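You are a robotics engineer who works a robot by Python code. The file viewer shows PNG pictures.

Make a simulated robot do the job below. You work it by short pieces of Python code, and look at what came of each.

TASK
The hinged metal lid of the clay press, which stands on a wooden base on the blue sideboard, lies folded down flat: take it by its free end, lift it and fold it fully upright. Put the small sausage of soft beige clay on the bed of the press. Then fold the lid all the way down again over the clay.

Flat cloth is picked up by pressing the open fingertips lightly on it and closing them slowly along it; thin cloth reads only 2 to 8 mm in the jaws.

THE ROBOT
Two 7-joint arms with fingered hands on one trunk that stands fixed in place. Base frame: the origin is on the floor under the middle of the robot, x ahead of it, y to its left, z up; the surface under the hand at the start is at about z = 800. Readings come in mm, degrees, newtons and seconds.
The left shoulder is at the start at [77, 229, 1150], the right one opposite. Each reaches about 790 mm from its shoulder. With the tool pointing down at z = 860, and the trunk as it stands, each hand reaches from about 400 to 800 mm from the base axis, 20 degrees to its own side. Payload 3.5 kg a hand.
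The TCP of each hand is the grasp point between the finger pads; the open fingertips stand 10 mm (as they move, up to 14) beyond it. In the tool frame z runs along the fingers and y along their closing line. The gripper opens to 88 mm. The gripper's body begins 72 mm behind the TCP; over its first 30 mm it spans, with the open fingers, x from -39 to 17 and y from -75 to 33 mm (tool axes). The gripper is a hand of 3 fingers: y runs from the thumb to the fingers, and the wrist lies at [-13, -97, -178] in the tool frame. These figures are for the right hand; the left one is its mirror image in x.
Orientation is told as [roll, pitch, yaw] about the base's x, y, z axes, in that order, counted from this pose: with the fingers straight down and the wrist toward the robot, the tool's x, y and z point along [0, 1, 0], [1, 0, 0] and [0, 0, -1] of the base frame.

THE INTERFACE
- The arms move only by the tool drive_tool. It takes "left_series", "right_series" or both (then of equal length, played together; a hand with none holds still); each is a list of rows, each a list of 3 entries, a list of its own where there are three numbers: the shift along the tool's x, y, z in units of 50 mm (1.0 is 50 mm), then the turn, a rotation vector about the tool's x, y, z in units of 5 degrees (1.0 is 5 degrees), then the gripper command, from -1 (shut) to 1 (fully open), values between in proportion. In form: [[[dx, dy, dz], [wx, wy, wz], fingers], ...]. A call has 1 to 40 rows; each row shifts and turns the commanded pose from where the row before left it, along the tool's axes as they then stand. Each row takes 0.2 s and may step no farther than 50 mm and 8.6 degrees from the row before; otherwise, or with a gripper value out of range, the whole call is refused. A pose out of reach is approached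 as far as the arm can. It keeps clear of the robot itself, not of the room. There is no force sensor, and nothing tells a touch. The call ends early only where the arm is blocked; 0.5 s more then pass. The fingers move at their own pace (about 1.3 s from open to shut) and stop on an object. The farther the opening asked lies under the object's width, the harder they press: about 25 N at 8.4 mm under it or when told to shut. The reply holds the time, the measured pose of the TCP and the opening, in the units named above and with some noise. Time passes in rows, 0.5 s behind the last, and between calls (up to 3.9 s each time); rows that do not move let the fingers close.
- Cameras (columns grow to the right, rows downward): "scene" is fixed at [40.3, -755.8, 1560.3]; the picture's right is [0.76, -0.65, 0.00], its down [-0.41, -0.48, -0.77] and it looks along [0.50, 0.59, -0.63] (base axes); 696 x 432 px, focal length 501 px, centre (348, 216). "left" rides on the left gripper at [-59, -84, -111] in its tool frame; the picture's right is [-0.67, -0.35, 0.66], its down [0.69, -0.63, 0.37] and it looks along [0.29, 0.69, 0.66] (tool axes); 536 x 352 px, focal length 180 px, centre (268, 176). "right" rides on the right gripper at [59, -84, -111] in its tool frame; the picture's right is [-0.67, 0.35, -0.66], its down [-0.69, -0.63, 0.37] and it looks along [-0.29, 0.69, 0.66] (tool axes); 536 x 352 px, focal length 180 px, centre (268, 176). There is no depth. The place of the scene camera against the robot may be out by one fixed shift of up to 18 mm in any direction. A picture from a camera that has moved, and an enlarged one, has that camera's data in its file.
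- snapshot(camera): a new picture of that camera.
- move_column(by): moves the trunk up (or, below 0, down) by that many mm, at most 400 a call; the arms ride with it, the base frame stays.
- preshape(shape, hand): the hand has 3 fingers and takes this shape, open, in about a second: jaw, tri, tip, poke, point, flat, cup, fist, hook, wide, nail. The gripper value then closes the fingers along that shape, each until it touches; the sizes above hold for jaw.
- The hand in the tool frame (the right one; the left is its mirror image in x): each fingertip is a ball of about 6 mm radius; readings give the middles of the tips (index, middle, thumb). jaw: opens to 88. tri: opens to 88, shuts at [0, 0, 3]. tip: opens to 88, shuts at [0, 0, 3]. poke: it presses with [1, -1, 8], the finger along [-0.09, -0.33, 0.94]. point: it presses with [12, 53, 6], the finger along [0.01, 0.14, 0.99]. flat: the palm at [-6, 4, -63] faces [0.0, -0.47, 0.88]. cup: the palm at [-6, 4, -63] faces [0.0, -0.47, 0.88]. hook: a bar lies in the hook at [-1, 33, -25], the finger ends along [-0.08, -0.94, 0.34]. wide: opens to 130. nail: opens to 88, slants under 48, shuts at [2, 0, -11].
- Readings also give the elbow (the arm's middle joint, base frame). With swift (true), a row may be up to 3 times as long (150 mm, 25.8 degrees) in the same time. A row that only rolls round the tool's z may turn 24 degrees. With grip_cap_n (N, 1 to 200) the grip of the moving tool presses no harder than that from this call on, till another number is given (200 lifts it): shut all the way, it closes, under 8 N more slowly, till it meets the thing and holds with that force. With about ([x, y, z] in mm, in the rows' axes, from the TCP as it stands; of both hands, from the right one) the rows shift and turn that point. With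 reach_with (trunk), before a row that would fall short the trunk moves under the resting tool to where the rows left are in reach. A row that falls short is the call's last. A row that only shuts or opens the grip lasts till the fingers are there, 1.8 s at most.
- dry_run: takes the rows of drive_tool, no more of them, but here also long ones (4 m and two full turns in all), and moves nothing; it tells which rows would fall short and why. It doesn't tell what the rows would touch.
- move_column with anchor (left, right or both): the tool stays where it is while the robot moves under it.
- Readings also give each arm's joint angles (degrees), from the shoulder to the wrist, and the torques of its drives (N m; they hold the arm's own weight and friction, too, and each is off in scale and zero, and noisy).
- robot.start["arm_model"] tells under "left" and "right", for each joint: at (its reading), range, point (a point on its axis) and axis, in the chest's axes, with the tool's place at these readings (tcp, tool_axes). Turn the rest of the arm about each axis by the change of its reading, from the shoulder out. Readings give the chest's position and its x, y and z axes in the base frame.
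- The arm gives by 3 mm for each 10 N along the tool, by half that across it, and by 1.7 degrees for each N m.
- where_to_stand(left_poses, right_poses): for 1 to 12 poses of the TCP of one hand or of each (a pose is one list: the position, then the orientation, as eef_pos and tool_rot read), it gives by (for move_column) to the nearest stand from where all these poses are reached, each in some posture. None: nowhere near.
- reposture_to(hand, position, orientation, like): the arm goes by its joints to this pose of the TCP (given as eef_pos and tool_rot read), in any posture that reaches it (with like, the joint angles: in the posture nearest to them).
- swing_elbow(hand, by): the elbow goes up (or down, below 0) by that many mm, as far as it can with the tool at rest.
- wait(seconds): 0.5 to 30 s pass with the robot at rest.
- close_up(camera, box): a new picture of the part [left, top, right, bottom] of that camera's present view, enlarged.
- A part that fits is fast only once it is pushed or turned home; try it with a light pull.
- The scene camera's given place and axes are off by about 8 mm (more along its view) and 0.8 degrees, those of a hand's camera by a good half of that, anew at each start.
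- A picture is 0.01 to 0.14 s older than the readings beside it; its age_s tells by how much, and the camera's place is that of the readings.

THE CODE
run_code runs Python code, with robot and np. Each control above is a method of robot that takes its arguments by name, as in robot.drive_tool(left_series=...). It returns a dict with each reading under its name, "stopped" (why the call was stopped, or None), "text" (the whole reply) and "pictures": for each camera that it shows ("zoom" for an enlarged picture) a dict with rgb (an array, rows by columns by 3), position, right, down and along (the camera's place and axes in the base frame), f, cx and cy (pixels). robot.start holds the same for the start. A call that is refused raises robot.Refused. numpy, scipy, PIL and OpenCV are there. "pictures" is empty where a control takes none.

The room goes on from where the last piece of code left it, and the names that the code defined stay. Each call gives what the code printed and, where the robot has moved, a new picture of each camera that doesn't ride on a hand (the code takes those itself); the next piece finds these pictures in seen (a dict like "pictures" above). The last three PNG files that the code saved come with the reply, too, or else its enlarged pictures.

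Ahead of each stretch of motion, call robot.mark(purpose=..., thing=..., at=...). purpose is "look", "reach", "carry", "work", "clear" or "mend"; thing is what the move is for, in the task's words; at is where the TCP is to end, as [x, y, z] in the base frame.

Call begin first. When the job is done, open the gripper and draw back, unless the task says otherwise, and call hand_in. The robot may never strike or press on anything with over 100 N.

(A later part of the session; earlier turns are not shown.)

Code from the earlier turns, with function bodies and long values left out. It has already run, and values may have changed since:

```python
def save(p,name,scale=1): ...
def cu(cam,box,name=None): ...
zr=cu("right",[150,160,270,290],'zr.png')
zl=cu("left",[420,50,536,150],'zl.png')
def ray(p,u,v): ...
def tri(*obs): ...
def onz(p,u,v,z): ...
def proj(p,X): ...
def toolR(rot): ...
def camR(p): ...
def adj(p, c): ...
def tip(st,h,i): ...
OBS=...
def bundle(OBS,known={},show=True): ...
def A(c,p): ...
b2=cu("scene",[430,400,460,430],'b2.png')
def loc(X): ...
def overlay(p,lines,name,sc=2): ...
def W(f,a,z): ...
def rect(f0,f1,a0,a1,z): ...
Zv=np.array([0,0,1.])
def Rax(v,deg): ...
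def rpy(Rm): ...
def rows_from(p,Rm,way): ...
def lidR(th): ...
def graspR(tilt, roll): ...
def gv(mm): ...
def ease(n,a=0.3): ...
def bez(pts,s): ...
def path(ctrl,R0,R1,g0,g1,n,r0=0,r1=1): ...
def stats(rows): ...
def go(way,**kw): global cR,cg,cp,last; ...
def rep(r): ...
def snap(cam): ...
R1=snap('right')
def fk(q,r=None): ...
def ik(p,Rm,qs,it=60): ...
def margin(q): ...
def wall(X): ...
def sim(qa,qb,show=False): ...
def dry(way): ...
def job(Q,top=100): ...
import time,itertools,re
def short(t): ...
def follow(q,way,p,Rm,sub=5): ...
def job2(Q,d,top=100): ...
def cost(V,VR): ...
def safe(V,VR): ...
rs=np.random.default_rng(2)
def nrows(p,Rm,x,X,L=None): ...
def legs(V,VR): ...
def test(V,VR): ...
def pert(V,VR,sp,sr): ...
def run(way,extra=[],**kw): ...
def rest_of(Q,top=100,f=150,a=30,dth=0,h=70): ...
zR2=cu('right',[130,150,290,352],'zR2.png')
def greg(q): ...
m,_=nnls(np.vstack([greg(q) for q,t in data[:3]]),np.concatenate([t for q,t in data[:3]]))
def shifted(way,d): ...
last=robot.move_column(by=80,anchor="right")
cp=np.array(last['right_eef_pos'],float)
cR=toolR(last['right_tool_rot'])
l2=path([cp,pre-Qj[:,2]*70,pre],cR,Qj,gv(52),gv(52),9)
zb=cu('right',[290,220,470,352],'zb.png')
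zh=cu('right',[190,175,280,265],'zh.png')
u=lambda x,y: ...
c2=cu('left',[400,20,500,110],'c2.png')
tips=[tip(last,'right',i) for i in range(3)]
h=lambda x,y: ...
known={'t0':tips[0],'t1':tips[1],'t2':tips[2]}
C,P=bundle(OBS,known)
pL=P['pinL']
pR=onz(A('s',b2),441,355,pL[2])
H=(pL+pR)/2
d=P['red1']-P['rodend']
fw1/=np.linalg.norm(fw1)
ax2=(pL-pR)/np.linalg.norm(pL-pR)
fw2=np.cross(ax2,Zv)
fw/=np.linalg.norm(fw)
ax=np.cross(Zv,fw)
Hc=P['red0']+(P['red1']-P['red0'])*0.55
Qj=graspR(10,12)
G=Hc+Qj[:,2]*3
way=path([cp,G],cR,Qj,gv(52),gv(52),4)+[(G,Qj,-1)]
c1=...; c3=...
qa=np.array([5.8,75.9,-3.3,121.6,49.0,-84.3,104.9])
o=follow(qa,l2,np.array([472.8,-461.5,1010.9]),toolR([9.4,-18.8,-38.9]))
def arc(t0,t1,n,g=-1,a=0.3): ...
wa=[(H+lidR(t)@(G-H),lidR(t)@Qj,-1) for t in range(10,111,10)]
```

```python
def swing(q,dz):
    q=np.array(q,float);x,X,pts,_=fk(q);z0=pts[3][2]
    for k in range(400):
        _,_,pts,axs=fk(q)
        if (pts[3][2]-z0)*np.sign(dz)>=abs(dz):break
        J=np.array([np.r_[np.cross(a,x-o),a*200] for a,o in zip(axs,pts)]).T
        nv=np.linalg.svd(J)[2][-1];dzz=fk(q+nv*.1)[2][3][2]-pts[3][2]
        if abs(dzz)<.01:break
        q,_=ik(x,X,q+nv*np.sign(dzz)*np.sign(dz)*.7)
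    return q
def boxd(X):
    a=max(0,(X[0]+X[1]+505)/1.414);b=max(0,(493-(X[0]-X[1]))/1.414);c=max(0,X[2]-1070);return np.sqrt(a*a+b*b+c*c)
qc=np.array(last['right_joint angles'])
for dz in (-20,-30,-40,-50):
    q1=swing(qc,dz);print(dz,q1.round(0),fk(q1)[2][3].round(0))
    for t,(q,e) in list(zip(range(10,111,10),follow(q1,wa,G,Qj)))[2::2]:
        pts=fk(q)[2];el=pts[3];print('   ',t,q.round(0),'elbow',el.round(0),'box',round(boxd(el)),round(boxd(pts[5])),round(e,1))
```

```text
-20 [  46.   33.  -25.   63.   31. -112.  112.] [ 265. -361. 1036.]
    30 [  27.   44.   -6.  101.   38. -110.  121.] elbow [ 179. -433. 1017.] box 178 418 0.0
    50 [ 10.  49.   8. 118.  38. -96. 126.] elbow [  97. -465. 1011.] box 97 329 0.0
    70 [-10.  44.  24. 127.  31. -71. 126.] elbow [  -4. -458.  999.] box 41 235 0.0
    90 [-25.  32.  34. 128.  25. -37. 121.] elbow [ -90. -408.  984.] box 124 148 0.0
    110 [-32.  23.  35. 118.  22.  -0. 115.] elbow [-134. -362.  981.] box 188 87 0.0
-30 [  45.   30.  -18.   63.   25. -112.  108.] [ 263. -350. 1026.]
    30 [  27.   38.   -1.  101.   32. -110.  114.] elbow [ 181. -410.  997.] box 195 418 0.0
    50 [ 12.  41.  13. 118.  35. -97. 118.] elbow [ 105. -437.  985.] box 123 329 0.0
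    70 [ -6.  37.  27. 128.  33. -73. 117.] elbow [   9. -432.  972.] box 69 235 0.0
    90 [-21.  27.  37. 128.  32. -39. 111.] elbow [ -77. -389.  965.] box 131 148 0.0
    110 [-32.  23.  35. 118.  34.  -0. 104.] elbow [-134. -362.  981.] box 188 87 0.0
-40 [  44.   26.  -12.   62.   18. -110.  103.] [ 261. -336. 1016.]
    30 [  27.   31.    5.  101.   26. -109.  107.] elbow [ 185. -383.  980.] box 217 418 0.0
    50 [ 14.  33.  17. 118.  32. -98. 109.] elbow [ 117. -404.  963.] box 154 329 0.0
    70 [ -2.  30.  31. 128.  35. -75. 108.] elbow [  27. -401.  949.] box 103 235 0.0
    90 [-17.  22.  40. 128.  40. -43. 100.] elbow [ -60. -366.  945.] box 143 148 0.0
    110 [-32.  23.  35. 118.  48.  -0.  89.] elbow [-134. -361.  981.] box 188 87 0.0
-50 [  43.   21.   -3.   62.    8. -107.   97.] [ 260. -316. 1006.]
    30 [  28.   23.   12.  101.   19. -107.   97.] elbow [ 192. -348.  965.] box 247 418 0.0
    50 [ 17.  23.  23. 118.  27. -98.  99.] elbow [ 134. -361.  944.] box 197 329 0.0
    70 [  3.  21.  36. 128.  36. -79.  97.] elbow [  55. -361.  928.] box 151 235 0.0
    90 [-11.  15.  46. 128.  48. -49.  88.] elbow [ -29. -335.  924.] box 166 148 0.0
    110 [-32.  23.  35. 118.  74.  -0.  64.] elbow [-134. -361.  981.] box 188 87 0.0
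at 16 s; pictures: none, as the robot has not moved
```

```python
robot.mark(purpose="work",thing="hinged metal lid of the clay press",at=(H+lidR(95)@(G-H)).tolist())
last=robot.swing_elbow(hand="right",by=-48);rep(last)
way=arc(0,85,17)
o=follow(np.array(last['right_joint angles']),way,G,Qj);bd=min(boxd(fk(q)[2][3]) for q,e in o);print('elbow to box',bd)
print(dry(way+rest_of(Qj,100,200,40,30)[7:]))
if last['stopped'] is None and bd>110 and run(way):
    print('tau res',(np.array(last['right_joint torques'])-greg(last['right_joint angles'])@m).round(2))
    R4=snap('right');save(R4,'r4.png',2)
    d1=cu('scene',[330,250,530,432],'d1.png')
```

```text
t 17.2 stopped None pos [590.4, -430.3, 874.0] rot [-10.5, -11.8, -63.7] open 9.2
 err [ 0.8 -0.1 -1. ] rot err [-0.11  0.25 -0.27] elbow [261.9, -335.7, 1017.0] 
 q [43.9, 25.9, -10.4, 62.4, 16.9, -110.1, 102.2] tau [13.91, 5.71, 2.52, 5.13, -0.58, -0.45, -0.05] 
 tips [[6.0, 7.2, 1.1], [-9.4, 6.6, 0.2], [1.8, -1.2, -0.9]] chest [-1.3, -2.4, 1207.1]
elbow to box 107.3974866131522
every row is in reach
at 17 s; pictures: scene
```

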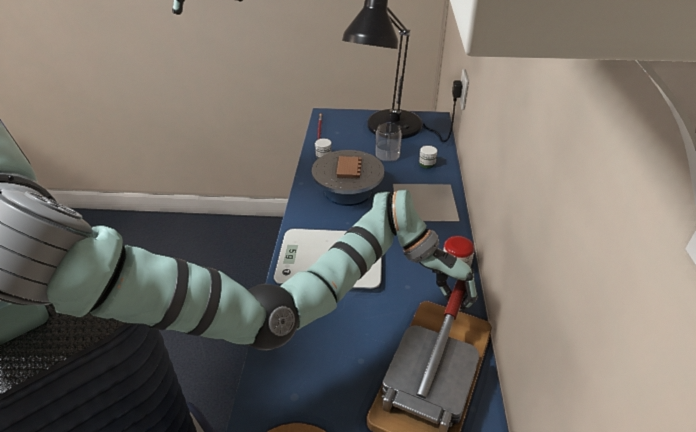

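```python
c1=cu('scene',[415,240,505,325],'c1.png');c3=cu('right',[225,140,325,270],'c3.png');d1=cu('scene',[340,270,520,432],'d1.png')
```

```text
at 17 s; pictures: c1.png, c3.png, d1.png
```

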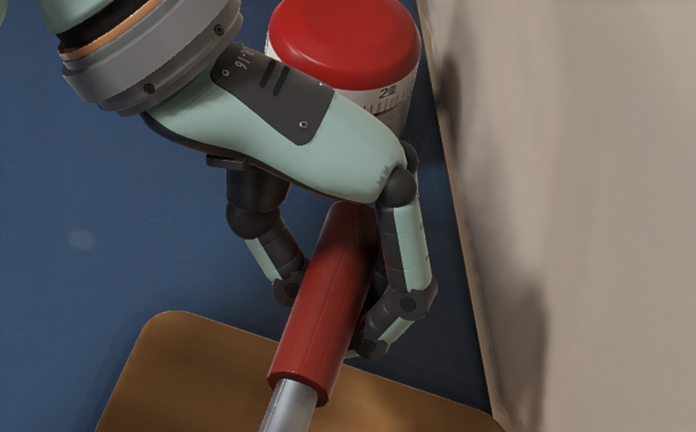

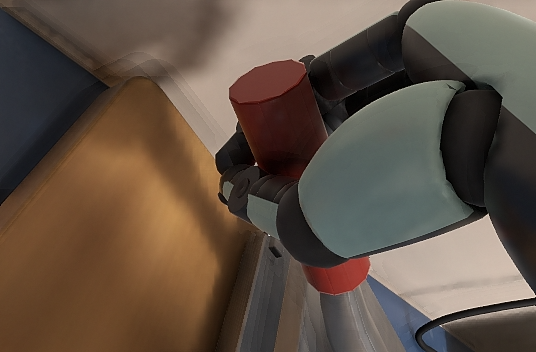

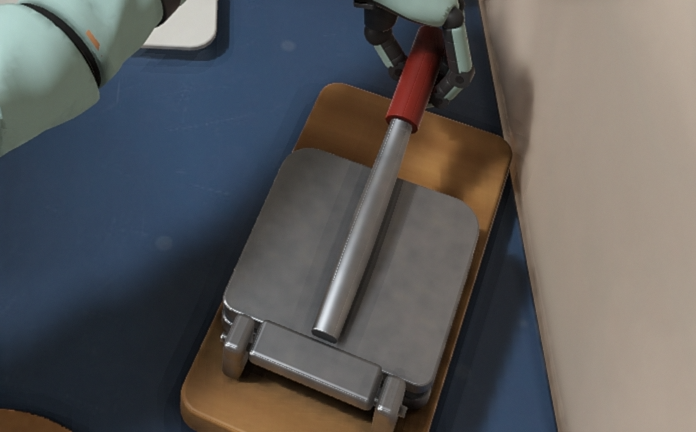

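```python
def lidlines(th):
    Rl=lidR(th);T=lambda X:H+Rl@(np.array(X)-H)
    return [([T(P['rodend']),T(P['red0']),T(P['red1'])],(0,255,255)),([T(x) for x in rect(13,141,-63,63,2)],(255,255,0))]
way=arc(0,82,17)
if run(way):
    print('tau res',(np.array(last['right_joint torques'])-greg(last['right_joint angles'])@m).round(2))
    R4=snap('right');overlay(A('r',R4),lidlines(85),'r4.png')
    d1=cu('scene',[330,230,530,432]);overlay(A('s',d1),lidlines(85)+[([pL,pR],(0,255,0))],'d1.png')
```

```text
max step (22.7, 6.2, 17)
t 21.1 stopped None pos [398.1, -516.3, 1059.1] rot [72.1, -3.5, -77.1] open 4.0
 err [-0.3  0.6  2.8] rot err [ 0.12  0.3  -0.08] elbow [-15.1, -368.5, 937.3] 
 q [-9.4, 22.3, 39.1, 130.6, 38.7, -59.8, 101.4] tau [0.92, 5.55, 1.88, 4.49, 0.24, 0.22, -0.1] 
 tips [[2.5, 4.1, 0.7], [-9.2, 4.7, 1.0], [-2.4, -1.0, 0.0]] chest [-4.3, -1.7, 1206.2]
tau res [-1.14 -1.15 -0.72  0.4   0.29 -0.14 -0.11]
at 21 s; pictures: scene, r4.png, d1.png
```

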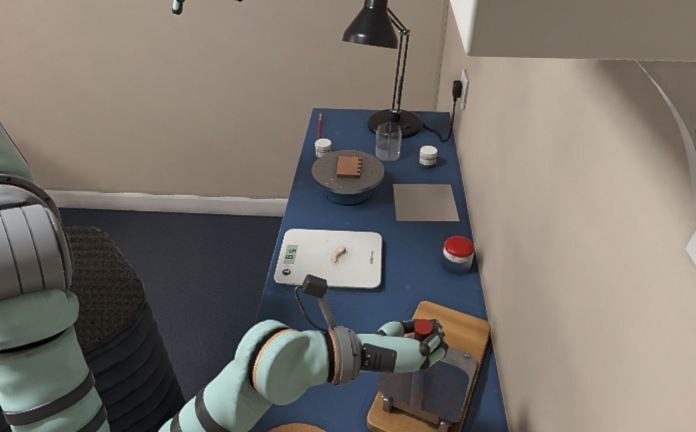

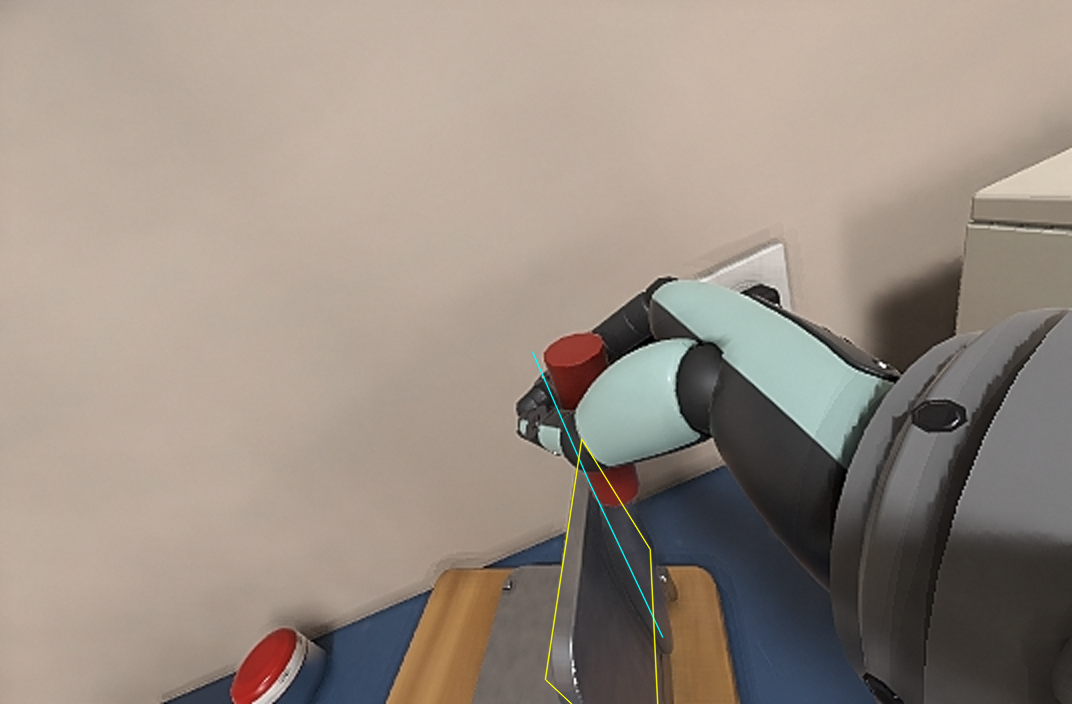

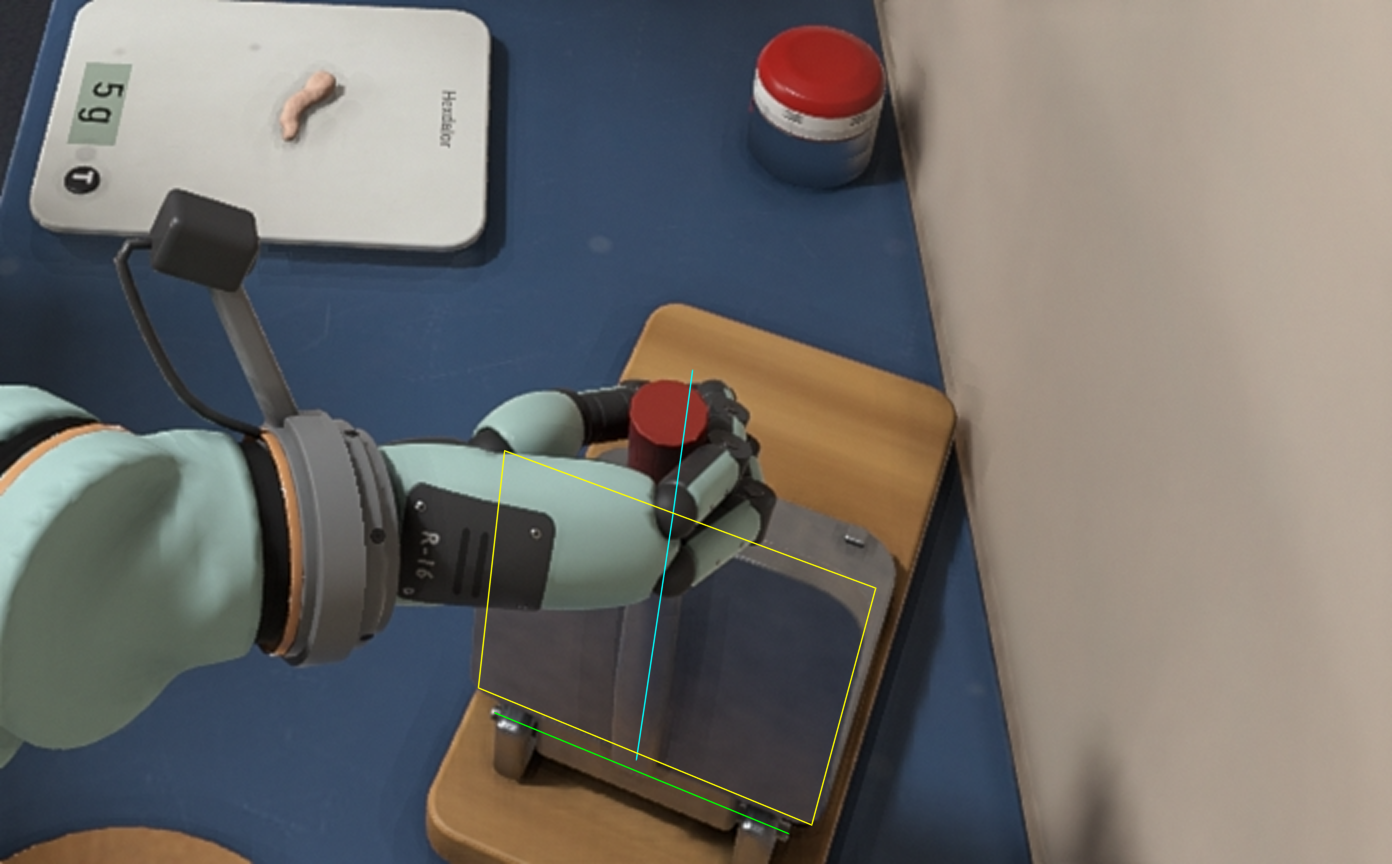

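```python
def ang(X):
    l=loc(X);l0=loc(P['red1']);return round(float(np.degrees(np.arctan2(l[2],l[0])-np.arctan2(l0[2],l0[0]))),1),round(float(np.hypot(l[0],l[2])),1),l[1]
def intool(X): return (toolR(last['right_tool_rot']).T@(np.array(X)-last['right_eef_pos'])).round(1)
X,e=tri((A('s',d1),*h(669,412)),(A('r',R4),*h(574,352)));print(X,e,ang(X),ang(P['red1']),intool(X))
def tipfind(p,c,guess):
    # fit of the lid angle from the red end face seen at pixel guess
    ts=np.arange(-3,125,.1);E=[np.linalg.norm(proj(A(c,p),H+lidR(t)@(P['red1']-H))-guess) for t in ts];return ts[np.argmin(E)].round(1),round(min(E),1)
print(tipfind(d1,'s',np.array(h(669,412))),tipfind(R4,'r',np.array(h(574,352))))
c3=cu('right',[240,140,370,270],'c3.png');c4=cu('right',[220,260,380,352],'c4.png');c1=cu('scene',[375,310,485,432],'c1.png')
```

```text
[ 369.2 -527.5 1086.2] [0.6, 0.6] (88.6, 243.4, 1.3) (0.0, 245.3, -0.5) [ 16.1   6.1 -37.4]
(88.8, 2.6) (88.7, 3.9)
at 21 s; pictures: c3.png, c4.png, c1.png
```

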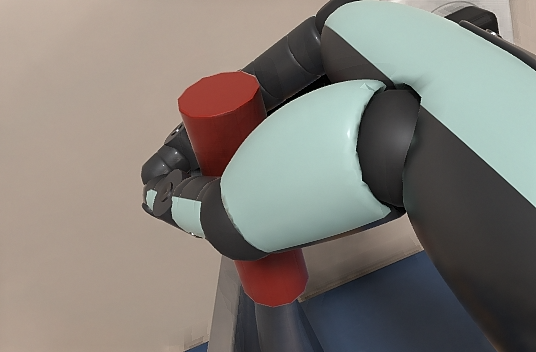

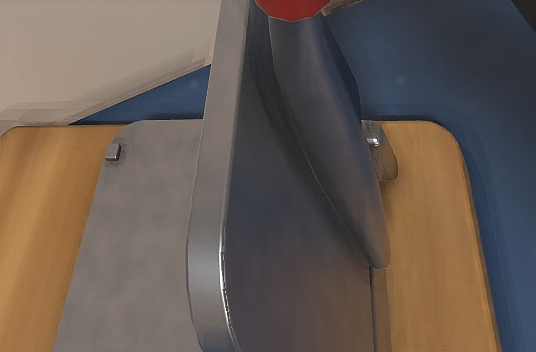

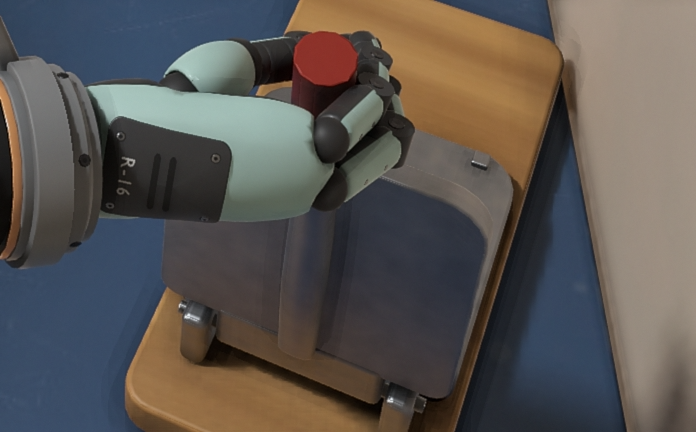

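```python
def redface(p,c,th):
    # centre of the red end face near its predicted place
    X=H+lidR(th)@(P['red1']-H);return proj(A(c,p),X).round(0)
def look(th):
    global c1,c3
    c1=cu('scene',[360,310,480,432],'c1.png');c3=cu('right',[240,140,370,270],'c3.png')
    print('tau res',(np.array(last['right_joint torques'])-greg(last['right_joint angles'])@m).round(2))
    print('expected at',th,redface(c1,'s',th),redface(c3,'r',th))
if run(arc(82,88,3)): look(94.6)
```

```text
max step (8.7, 2.4, 3)
t 22.1 stopped None pos [377.4, -525.0, 1056.0] rot [78.1, -2.4, -77.5] open 4.0
 err [-0.9  1.   0.9] rot err [ 0.04  0.17 -0.16] elbow [-43.9, -358.7, 933.4] 
 q [-13.8, 19.7, 41.3, 129.9, 40.8, -49.4, 98.0] tau [0.42, 6.2, 1.98, 4.74, 0.29, 0.31, -0.11] 
 tips [[2.2, 3.9, 1.4], [-9.2, 4.7, 1.0], [-2.4, -1.0, 0.0]] chest [-4.7, -1.6, 1206.2]
tau res [-0.72 -0.27 -0.7   0.46  0.31 -0.07 -0.12]
expected at 94.6 [340. 122.] [219.  84.]
at 22 s; pictures: scene, c1.png, c3.png
```

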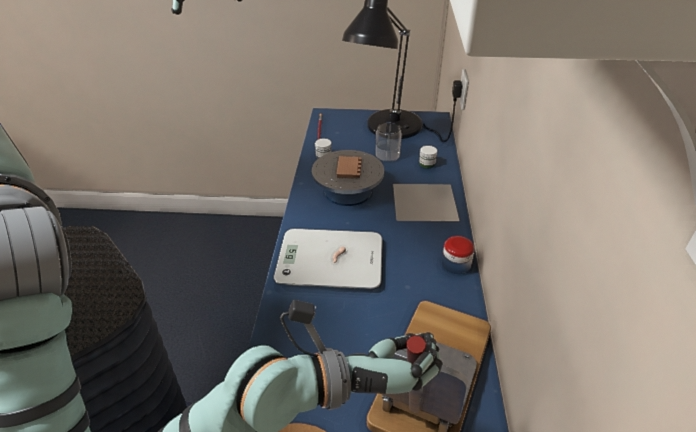

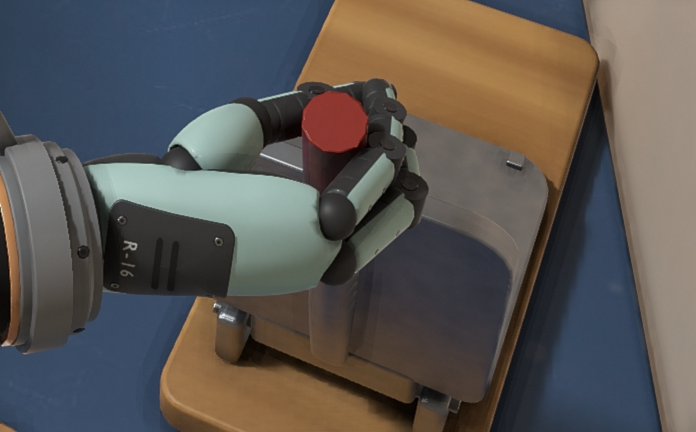

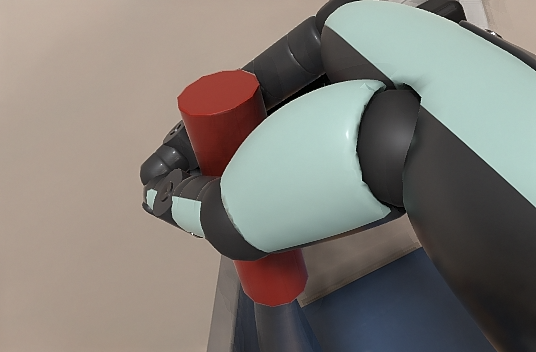

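```python
if run(arc(88,92,2)): look(98.6)
```

```text
max step (7.4, 2.0, 2)
t 22.8 stopped None pos [365.1, -530.9, 1054.4] rot [82.1, -1.5, -77.4] open 3.8
 err [0.1 1.1 1.4] rot err [0.14 0.11 0.09] elbow [-59.9, -351.4, 938.2] 
 q [-16.8, 18.6, 42.2, 128.9, 43.3, -42.2, 95.7] tau [0.84, 6.02, 2.71, 5.03, 0.14, 0.62, -0.12] 
 tips [[2.4, 4.4, 0.7], [-9.2, 4.7, 1.0], [-2.4, -1.0, 0.0]] chest [-5.4, -2.5, 1207.3]
tau res [ 0.3  -0.34 -0.09  0.64  0.14  0.23 -0.13]
expected at 98.6 [322. 168.] [216.  84.]
at 23 s; pictures: scene, c1.png, c3.png
```

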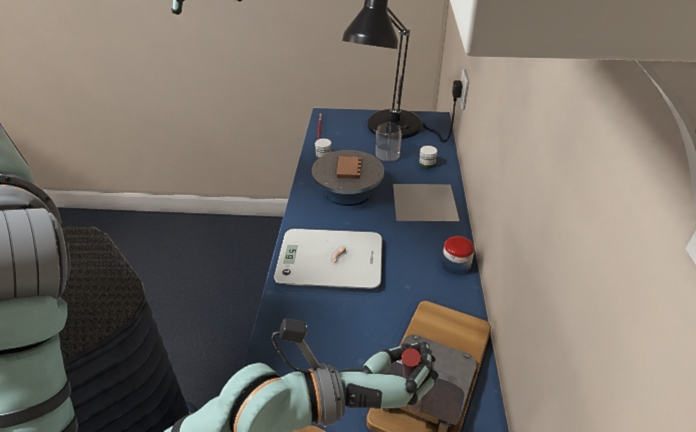

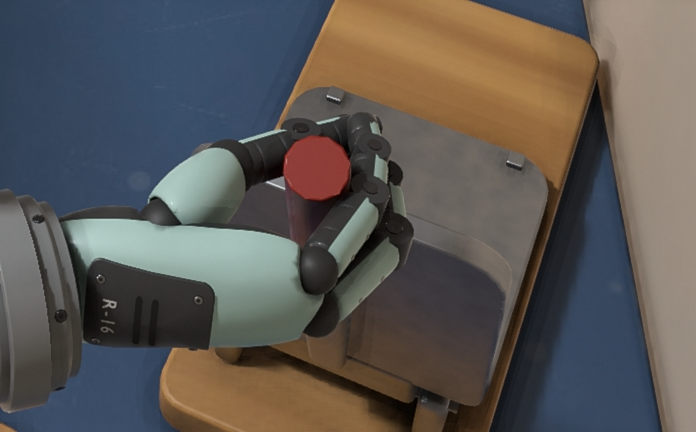

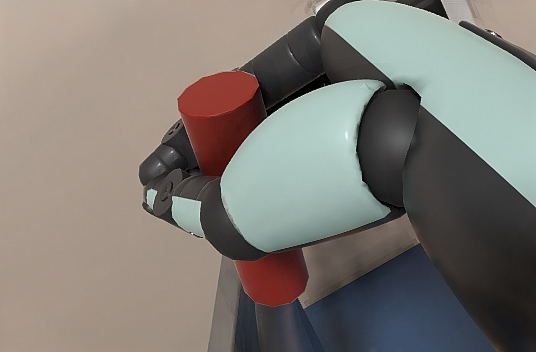

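```python
if run(arc(92,96,2)): look(102.6)
```

```text
max step (7.4, 2.0, 2)
t 23.7 stopped None pos [355.2, -534.3, 1051.4] rot [85.9, -1.0, -77.8] open 3.7
 err [3.4 3.7 1.5] rot err [-0.21  0.15 -0.23] elbow [-72.1, -347.0, 940.9] 
 q [-19.0, 17.4, 42.3, 127.5, 45.0, -35.0, 92.8] tau [-3.03, 4.04, 4.31, 2.5, -0.54, -0.45, -0.07] 
 tips [[2.7, 4.1, 0.4], [-8.8, 3.6, 1.2], [-2.3, -0.6, -0.5]] chest [-2.2, -1.1, 1206.4]
tau res [-3.13 -2.2   1.41 -2.   -0.56 -0.85 -0.08]
expected at 102.6 [304. 217.] [234.  74.]
at 24 s; pictures: scene, c1.png, c3.png
```

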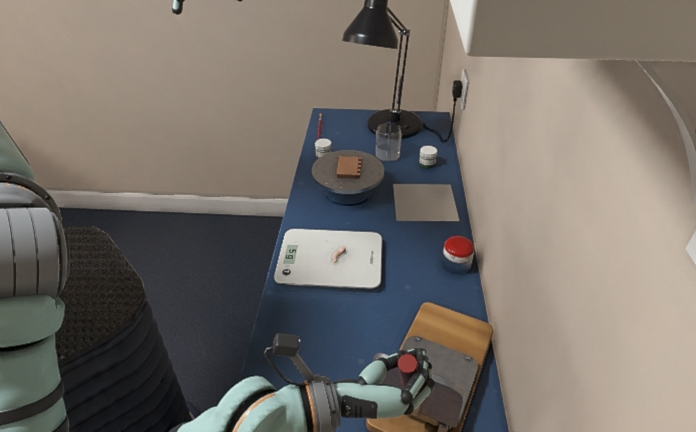

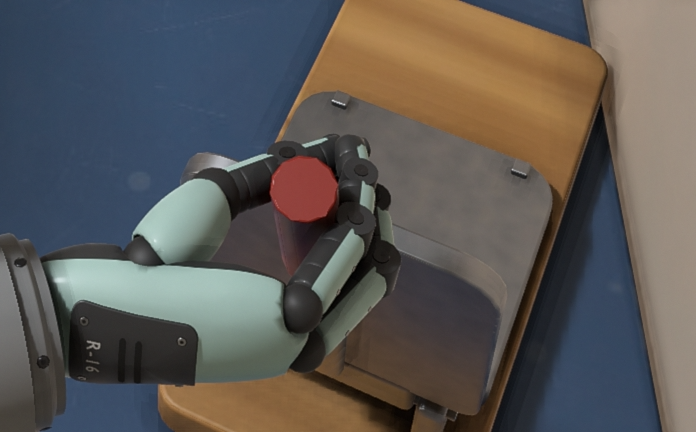

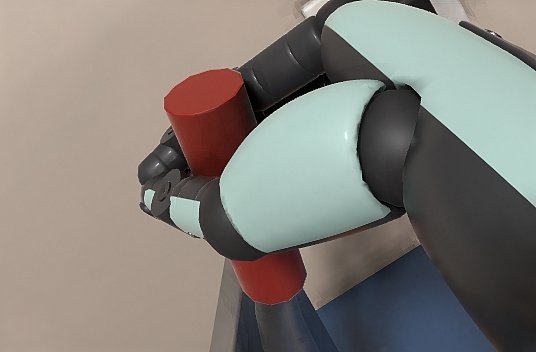

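```python
robot.mark(purpose="clear",thing="hinged metal lid of the clay press",at=(H+lidR(93.5)@(G-H)).tolist())
way=arc(96,93.5,2,g=-1);way[-1]=(way[-1][0],way[-1][1],gv(56));way.append(way[-1])
if run(way):
    look(100)
    e1=cu('scene',[315,235,365,272],'e1.png')
```

```text
max step (4.6, 1.3, 3)
t 24.8 stopped None pos [360.6, -532.2, 1054.3] rot [83.8, -1.3, -77.6] open 15.2
 err [0.6 2.1 2.3] rot err [ 0.08 -0.14 -0.07] elbow [-66.9, -353.7, 941.1] 
 q [-18.1, 18.5, 41.8, 128.3, 42.8, -38.6, 95.8] tau [-0.45, 6.85, 3.36, 4.2, 0.08, 0.47, -0.1] 
 tips [[2.4, 14.3, 3.1], [-8.4, 13.6, 3.4], [-1.6, -12.4, 2.1]] chest [-4.3, -0.8, 1207.3]
tau res [-0.78  0.52  0.47 -0.23  0.08  0.08 -0.11]
expected at 100 [316. 185.] [217.  88.]
at 25 s; pictures: scene, c1.png, c3.png, e1.png
```

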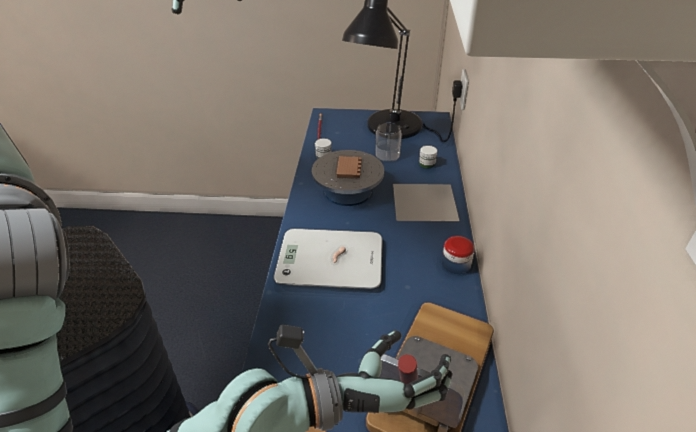

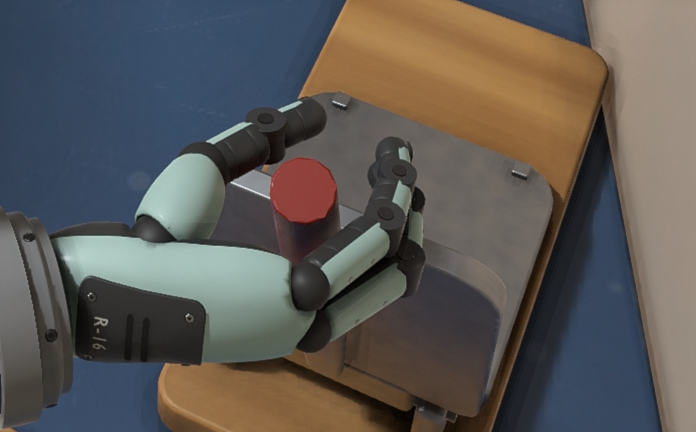

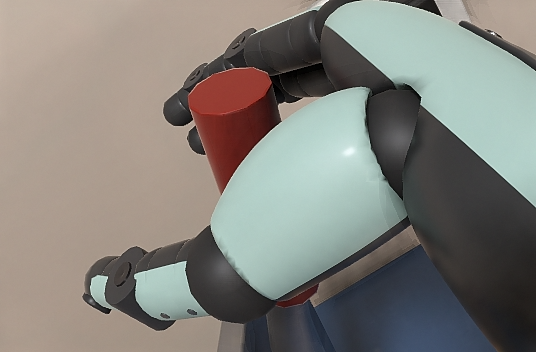

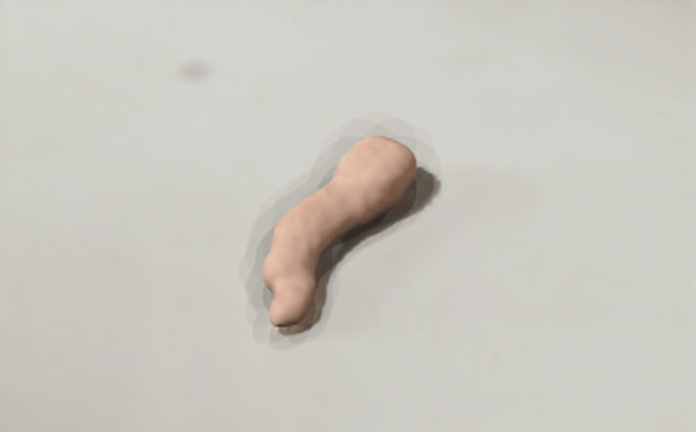

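```python
f1=cu('right',[200,240,380,352],'f1.png')
Lc=snap('left');pc=proj(A('l',Lc),[544,-151,821]);print(pc)
f2=cu('left',[int(pc[0]-25),int(pc[1]-17),int(pc[0]+25),int(pc[1]+17)],'f2.png')
f3=cu('scene',[395,325,485,385],'f3.png')
```

```text
[388.23335889 193.87868507]
at 25 s; pictures: f1.png, f2.png, f3.png
```

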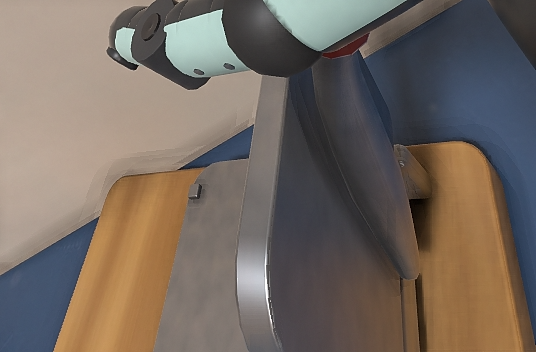

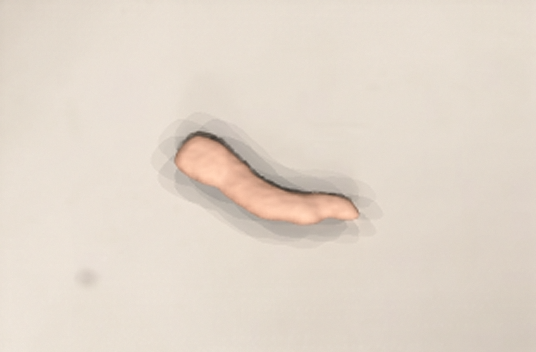

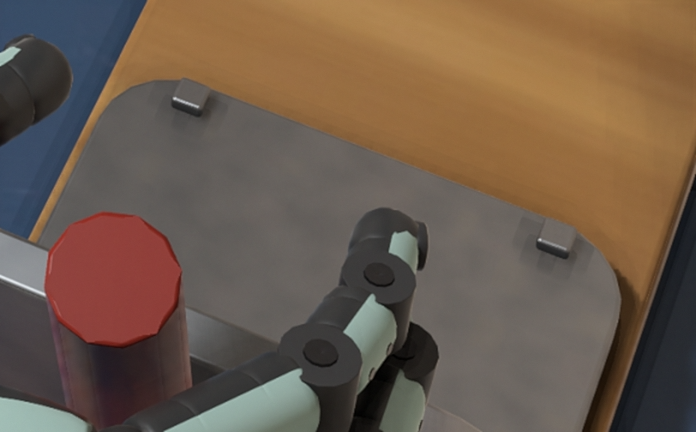

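```python
bR,e=tri((A('s',f3),557,233),(A('r',f1),194,190));print('bumper R',bR,e,loc(bR))
bL=onz(A('s',f3),191,92,bR[2]);print('bumper L',bL,loc(bL),np.degrees(np.arctan2(*(bL-bR)[[1,0]]))-90)
print('before',loc(onz(A('s',c1),335,94,bR[2])),loc(onz(A('s',c1),515,159,bR[2])),'after',loc(onz(A('s',c1),341,100,bR[2])),loc(onz(A('s',c1),521,169,bR[2])))
print('pin before',loc(onz(A('s',c1),456,407,H[2])),'after',loc(onz(A('s',c1),453,414,H[2])))
tipU,e=tri((A('s',f3),114,279),(A('r',c3),230,92));print('tip',tipU,e,loc(tipU),ang(tipU))
print('spot',tri((A('s',e1),194,70),(A('l',f2),87,278)))
sc=[(378,172),(345,202),(310,228),(292,262),(289,300)];lf=[(203,160),(237,184),(270,203),(306,209),(340,208)]
for a,b in zip(sc,lf):print(tri((A('s',e1),*a),(A('l',f2),*b)),onz(A('l',f2),*b,821.5))
print('mm/px',np.linalg.norm(P['clay_a']-e1['position'])/e1['f'],((P['clay_a']-f2['position'])@f2['along'])/f2['f'])
```

```text
bumper R [ 539.1 -506.6  840.9] [0.7, 0.7] [131.7 -49.9  -4. ]
bumper L [ 503.7 -421.2  840.9] [134.8  42.5  -4. ] 22.514980130160353
before [135.9  46.4  -4. ] [136.1 -45.6  -4. ] after [133.6  42.5  -4. ] [131.7 -49.7  -4. ]
pin before [ -0.8 -55.   -0. ] after [ -4.4 -54.7  -0. ]
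tip [ 322.4 -547.3 1076. ] [0.4, 0.4] [-82.4   2.6 231.1] (100.8, 245.4, 2.6)
spot (array([556.5, -94.5, 817.2]), [0.1, 0.1])
(array([ 561.4, -143.6,  822.3]), [0.1, 0.1]) [ 561.8 -143.7  821.5]
(array([ 550.9, -145.2,  821.6]), [0.9, 0.9]) [ 550.  -145.   821.5]
(array([ 540.5, -147.4,  822.8]), [1.1, 1.1]) [ 539.8 -147.1  821.5]
(array([ 532.4, -152.5,  823.3]), [0.7, 0.7]) [ 532.3 -152.5  821.5]
(array([ 527. , -158.8,  822. ]), [0.2, 0.2]) [ 526.9 -158.8  821.5]
mm/px 0.18685894657637878 0.3095493399071248
at 25 s; pictures: none, as the robot has not moved
```

```python
H_old,fw_old,ax_old=H.copy(),fw.copy(),ax.copy()
Ploc={n:loc(P[n]) for n in ['rodend','red0','red1']}
H=W(-2.8,0,0);a_=np.radians(22.9);fw=np.array([np.cos(a_),np.sin(a_),0]);ax=np.cross(Zv,fw);Rdown=np.array([fw,-ax,-Zv]).T
for n in Ploc:P[n]=W(Ploc[n][0],0,Ploc[n][2])
print(ang(tipU),loc(bL),loc(bR))
SPH=np.array([[5,33,3,7],[-9,33,3,7],[0,-33,3,7],[7,50,-25,9],[-13,50,-25,9],[8,28,-65,10],[-14,28,-65,10],[7,40,-45,9],[-13,40,-45,9],[0,-42,-25,10],[0,-40,-55,15],[-8,5,-80,18],[-10,-20,-95,30],[-12,-45,-110,32],[-13,-70,-140,45],[-13,-97,-178,62],[59,-84,-111,22]],float)
def segd(X,a,b):
    k=np.clip((X-a)@(b-a)/((b-a)@(b-a)),0,1);return np.linalg.norm(X-a-k*(b-a))
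def lidd(X,th=100):
    Y=H+lidR(th).T@(X-H);l=np.array([(Y-H)@fw,(Y-H)@ax,(Y-H)[2]])
    dp=np.linalg.norm(np.maximum(0,np.maximum([12,-65,-4]-l,l-[142,65,4])))
    return min(dp,segd(Y,P['rodend'],P['red1']-fw*6)-11)
def clear(way,show=True,th=100):
    o=follow(np.array(last['right_joint angles']),way,cp,cR);out=[]
    for (x,X,g),(q,e) in zip(way,o):
        pts=fk(q)[2];sp=[(x+X@s[:3],s[3]) for s in SPH]+[(pts[3]+(pts[5]-pts[3])*k,50) for k in (0,.25,.5,.75,1)]
        row=(min(lidd(c,th)-r for c,r in sp),min(boxd(c)-r for c,r in sp),min(wall(c)[0]-r for c,r in sp),margin(q),e);out.append(row)
        if show:print(x.round(0),'lid %d box %d wall %d jm %d e %.1f'%row,'elbow',pts[3].round(0),q.round(0))
    return np.array(out)
a_=np.radians(13);xc=np.array([np.cos(a_),np.sin(a_),0]);Qc=np.array([xc,-np.cross(Zv,xc),-Zv]).T
Gc=np.array([548.5,-145.6,827.]);preC=Gc+[0,0,45]
up=lidR(100)@fw
way=path([cp,cp+up*135,cp+up*120+np.array([60,130,0]),preC+[-20,-30,190],preC],cR,Qc,gv(56),gv(30),22,r0=0.12,r1=0.92)
print(stats(rows_from(cp,cR,way)));clear(way);print(dry(way+[(Gc,Qc,0)]))
```

```text
(100.2, 244.5, 0.5) [136.4  46.1  -4. ] [135.8 -46.4  -4. ]
(35.4, 6.1, 22)
[ 359. -535. 1056.] lid 14 box 48 wall 125 jm 16 e 0.0 elbow [ -67. -355.  944.] [-18.  19.  42. 127.  43. -38.  96.]
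[ 358. -535. 1068.] lid 15 box 46 wall 126 jm 15 e 0.0 elbow [ -66. -361.  946.] [-18.  20.  43. 129.  44. -41.  98.]
[ 356. -532. 1088.] lid 15 box 44 wall 128 jm 12 e 0.0 elbow [ -62. -368.  948.] [-17.  22.  45. 131.  45. -46. 101.]
[ 358. -522. 1112.] lid 21 box 49 wall 134 jm 8 e 0.0 elbow [ -52. -376.  949.] [-15.  23.  46. 135.  46. -52. 106.]
[ 366. -499. 1131.] lid 35 box 48 wall 144 jm 3 e 0.0 elbow [ -32. -390.  951.] [-12.  26.  45. 140.  45. -66. 114.]
[ 379. -469. 1138.] lid 55 box 39 wall 156 jm 0 e 2.7 elbow [  -4. -409.  958.] [ -7.  31.  40. 144.  45. -82. 124.]
[ 394. -437. 1137.] lid 79 box 0 wall 167 jm 0 e 20.5 elbow [  11. -452.  991.] [ -6.  42.  31. 144.  46. -95. 140.]
[ 410. -405. 1130.] lid 105 box -20 wall 177 jm 0 e 22.2 elbow [  37. -500. 1051.] [  -3.   58.   20.  144.   51. -107.  160.]
[ 425. -375. 1120.] lid 133 box 8 wall 187 jm 0 e 13.4 elbow [  86. -508. 1076.] [   9.   63.    7.  144.   60. -122.  172.]
[ 440. -346. 1107.] lid 139 box 91 wall 196 jm 0 e 0.0 elbow [ 147. -452. 1019.] [  21.   47.    1.  143.   67. -146.  172.]
[ 454. -317. 1092.] lid 139 box 183 wall 204 jm 0 e 0.3 elbow [ 188. -363.  972.] [  28.   27.    0.  139.   65. -164.  167.]
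[ 469. -290. 1075.] lid 177 box 249 wall 212 jm 0 e 0.0 elbow [ 206. -287.  956.] [  31.   13.   -0.  133.   50. -164.  153.]
[ 483. -264. 1056.] lid 198 box 282 wall 219 jm 0 e 0.0 elbow [ 215. -250.  958.] [  34.    6.   -2.  126.   42. -164.  148.]
[ 496. -239. 1034.] lid 218 box 306 wall 226 jm 0 e 0.0 elbow [ 221. -225.  962.] [  36.    2.   -4.  118.   37. -164.  147.]
[ 509. -216. 1011.] lid 236 box 324 wall 232 jm 0 e 0.0 elbow [ 227. -206.  969.] [  39.   -1.   -5.  110.   35. -164.  148.]
[ 520. -195.  985.] lid 246 box 339 wall 237 jm 0 e 0.0 elbow [ 235. -193.  976.] [  41.   -3.   -6.  100.   34. -164.  149.]
[ 530. -177.  958.] lid 251 box 352 wall 241 jm 1 e 0.0 elbow [ 244. -183.  986.] [  44.   -4.   -6.   90.   34. -162.  151.]
[ 538. -163.  931.] lid 253 box 362 wall 244 jm 3 e 0.0 elbow [ 254. -178.  996.] [  47.   -5.   -7.   79.   34. -160.  152.]
[ 543. -154.  907.] lid 249 box 365 wall 246 jm 8 e 0.0 elbow [ 260. -180. 1002.] [  48.   -4.  -10.   72.   35. -155.  153.]
[ 546. -149.  888.] lid 243 box 363 wall 248 jm 13 e 0.0 elbow [ 263. -185. 1003.] [  49.   -2.  -13.   68.   35. -150.  153.]
[ 548. -146.  876.] lid 240 box 361 wall 249 jm 16 e 0.0 elbow [ 264. -188. 1004.] [  49.   -1.  -15.   66.   35. -147.  153.]
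[ 548. -146.  872.] lid 239 box 361 wall 249 jm 17 e 0.0 elbow [ 265. -189. 1004.] [  49.   -1.  -16.   65.   35. -146.  153.]
right hand would fall short: row 7, 8, 9, 10 (row 7: joint 4, 7 at its end (1 is at the shoulder); short by 25.0 mm and 4.0 degrees; another posture of the arm reaches the last pose; with reach_with the robot looks for a place from which the rows are in reach)
at 25 s; pictures: scene
```

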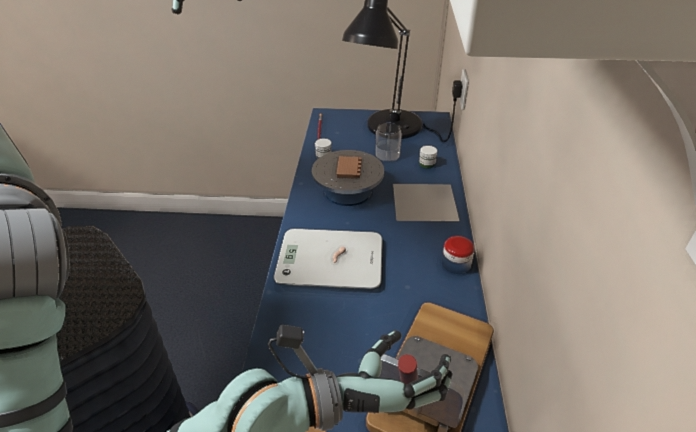

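```python
def mk(v,n=22): return path([cp,cp+up*v[0],cp+up*v[1]+fw*v[2]+ax*v[3],preC+[v[4],v[5],v[6]],preC],cR,Qc,gv(56),gv(30),n,r0=v[7],r1=v[8])
def plen(way): pp=np.array([cp]+[w[0] for w in way]);return np.linalg.norm(np.diff(pp,axis=0),axis=1).sum()
def score(v):
    way=mk(v);o=clear(way,False)
    return plen(way)+30*max(0,14-o[:,0].min())+10*max(0,42-o[:,1].min())+10*max(0,60-o[:,2].min())+15*max(0,9-o[:,3].min())+20*o[:,4].max(),o.min(0).round(0)
v=np.array([150,90,230,20,0,-60,120,.12,.95]);sg=np.array([20,25,30,30,20,30,25,.04,.04]);best=score(v);print(best);t0=time.time()
while time.time()-t0<60:
    v2=v+rs.normal(0,1,9)*sg*rs.choice([.4,1]);v2[7]=np.clip(v2[7],0,.4);v2[8]=np.clip(v2[8],.6,1);v2[6]=max(v2[6],70)
    s=score(v2)
    if s[0]<best[0]:v,best=v2,s
print(v.round(2),best);way=mk(v);print(stats(rows_from(cp,cR,way)));clear(way);print(dry(way+[(Gc,Qc,0)]))
```

```text
(623.0925553075697, array([ 14.,  45., 120.,   7.,   0.]))
[ 111.19   51.05  118.9    -6.09  -49.93 -196.15   84.39    0.07    0.83] (545.6379083294568, array([ 14.,  43., 118.,   9.,   0.]))
(31.7, 6.3, 22)
[ 359. -535. 1056.] lid 14 box 48 wall 124 jm 16 e 0.0 elbow [ -67. -355.  944.] [-18.  19.  42. 127.  43. -38.  96.]
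[ 358. -535. 1067.] lid 15 box 46 wall 125 jm 15 e 0.0 elbow [ -66. -360.  945.] [-18.  20.  43. 129.  44. -41.  97.]
[ 360. -534. 1084.] lid 15 box 45 wall 124 jm 13 e 0.0 elbow [ -60. -368.  947.] [-17.  22.  44. 130.  45. -45. 101.]
[ 372. -526. 1102.] lid 16 box 43 wall 121 jm 11 e 0.0 elbow [ -40. -387.  951.] [-13.  26.  45. 133.  45. -56. 107.]
[ 393. -509. 1101.] lid 15 box 48 wall 118 jm 9 e 0.0 elbow [ -13. -399.  952.] [ -9.  28.  41. 134.  43. -68. 112.]
[ 413. -488. 1090.] lid 26 box 46 wall 118 jm 9 e 0.0 elbow [  13. -404.  952.] [ -4.  30.  35. 135.  41. -79. 116.]
[ 430. -466. 1075.] lid 46 box 55 wall 120 jm 9 e 0.0 elbow [  39. -404.  951.] [  0.  30.  29. 135.  39. -89. 120.]
[ 445. -444. 1058.] lid 70 box 73 wall 124 jm 10 e 0.0 elbow [  66. -398.  950.] [  5.  30.  23. 134.  38. -99. 123.]
[ 458. -421. 1041.] lid 91 box 99 wall 130 jm 11 e 0.0 elbow [  92. -387.  947.] [  10.   28.   17.  132.   37. -109.  125.]
[ 470. -397. 1023.] lid 98 box 129 wall 137 jm 14 e 0.0 elbow [ 118. -369.  944.] [  14.   25.   12.  129.   36. -118.  127.]
[ 480. -373. 1006.] lid 110 box 162 wall 145 jm 18 e 0.0 elbow [ 142. -347.  942.] [  19.   22.    8.  126.   34. -126.  128.]
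[ 490. -348.  988.] lid 128 box 194 wall 154 jm 22 e 0.0 elbow [ 163. -322.  942.] [  23.   18.    4.  121.   33. -133.  129.]
[ 499. -323.  971.] lid 151 box 225 wall 164 jm 25 e 0.0 elbow [ 181. -296.  944.] [  26.   13.    1.  115.   31. -138.  130.]
[ 507. -298.  954.] lid 173 box 255 wall 175 jm 21 e 0.0 elbow [ 197. -270.  948.] [  30.    9.   -1.  109.   29. -143.  132.]
[ 515. -272.  938.] lid 195 box 285 wall 186 jm 17 e 0.0 elbow [ 212. -245.  956.] [  34.    5.   -2.  101.   27. -147.  133.]
[ 523. -245.  922.] lid 218 box 313 wall 198 jm 14 e 0.0 elbow [ 227. -220.  967.] [  38.    1.   -2.   92.   26. -149.  135.]
[ 530. -219.  908.] lid 237 box 336 wall 210 jm 13 e 0.0 elbow [ 239. -200.  978.] [  41.   -2.   -2.   83.   24. -150.  137.]
[ 536. -195.  895.] lid 244 box 345 wall 223 jm 16 e 0.0 elbow [ 243. -191.  984.] [  43.   -3.   -5.   78.   23. -148.  139.]
[ 541. -175.  885.] lid 250 box 355 wall 233 jm 18 e 0.0 elbow [ 248. -183.  989.] [  45.   -4.   -6.   73.   23. -145.  142.]
[ 545. -159.  878.] lid 255 box 363 wall 242 jm 17 e 0.0 elbow [ 252. -176.  995.] [  46.   -5.   -7.   69.   22. -143.  143.]
[ 548. -149.  873.] lid 259 box 368 wall 247 jm 17 e 0.0 elbow [ 255. -172.  999.] [  47.   -6.   -8.   66.   22. -142.  144.]
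[ 548. -146.  872.] lid 260 box 370 wall 249 jm 17 e 0.0 elbow [ 256. -170. 1001.] [  48.   -6.   -8.   65.   22. -141.  144.]
every row is in reach
at 25 s; pictures: scene
```

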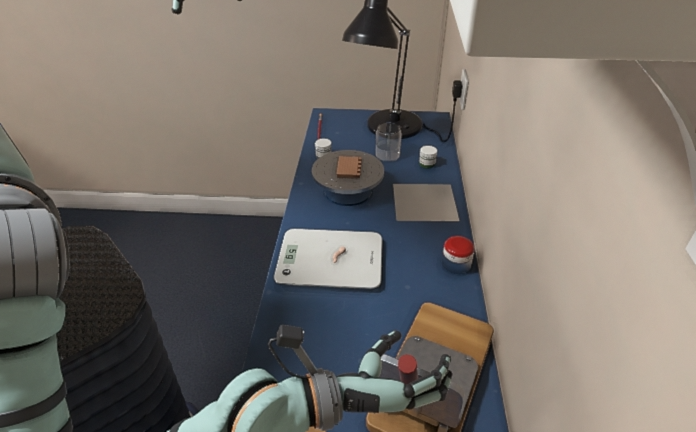

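```python
v2=v.copy();v2[0]+=22;v2[1]+=14;v2[2]+=22;v2[6]+=15;v2[7]=.1;v2[8]=.87
way=mk(v2);o=clear(way,False);print(o[:8].round(0),o.min(0).round(0))
robot.mark(purpose="reach",thing="small sausage of soft beige clay",at=Gc.tolist())
if o[:,1].min()>38 and o[:,3].min()>5 and run(way,[(Gc,Qc,0)]):
    g1=cu('right',[170,150,330,290],'g1.png');g2=cu('scene',[305,205,385,275],'g2.png');g3=cu('scene',[350,290,510,432],'g3.png')
```

```text
[[ 14.  49. 125.  17.   0.]
 [ 15.  46. 125.  15.   0.]
 [ 17.  45. 125.  14.   0.]
 [ 21.  46. 123.  12.   0.]
 [ 26.  46. 118.  10.   0.]
 [ 34.  44. 116.   9.   0.]
 [ 50.  52. 118.   9.   0.]
 [ 72.  69. 121.  10.   0.]] [ 14.  44. 116.   9.   0.]
max step (32.8, 6.3, 22)
t 30.5 stopped None pos [550.9, -144.6, 872.6] rot [0.1, -0.1, -77.1] open 31.2
 err [2.4 1.  0.6] rot err [-0.08 -0.12 -0.1 ] elbow [261.1, -187.7, 1005.3] 
 q [48.5, -1.8, -15.2, 66.5, 34.5, -147.5, 153.6] tau [13.99, 0.16, 1.41, 4.78, -0.36, -0.34, -0.03] 
 tips [[5.2, 21.3, 3.1], [-8.3, 21.4, 2.7], [0.9, -21.7, 1.9]] chest [-2.1, -0.0, 1207.2]
at 31 s; pictures: scene, g1.png, g2.png, g3.png
```

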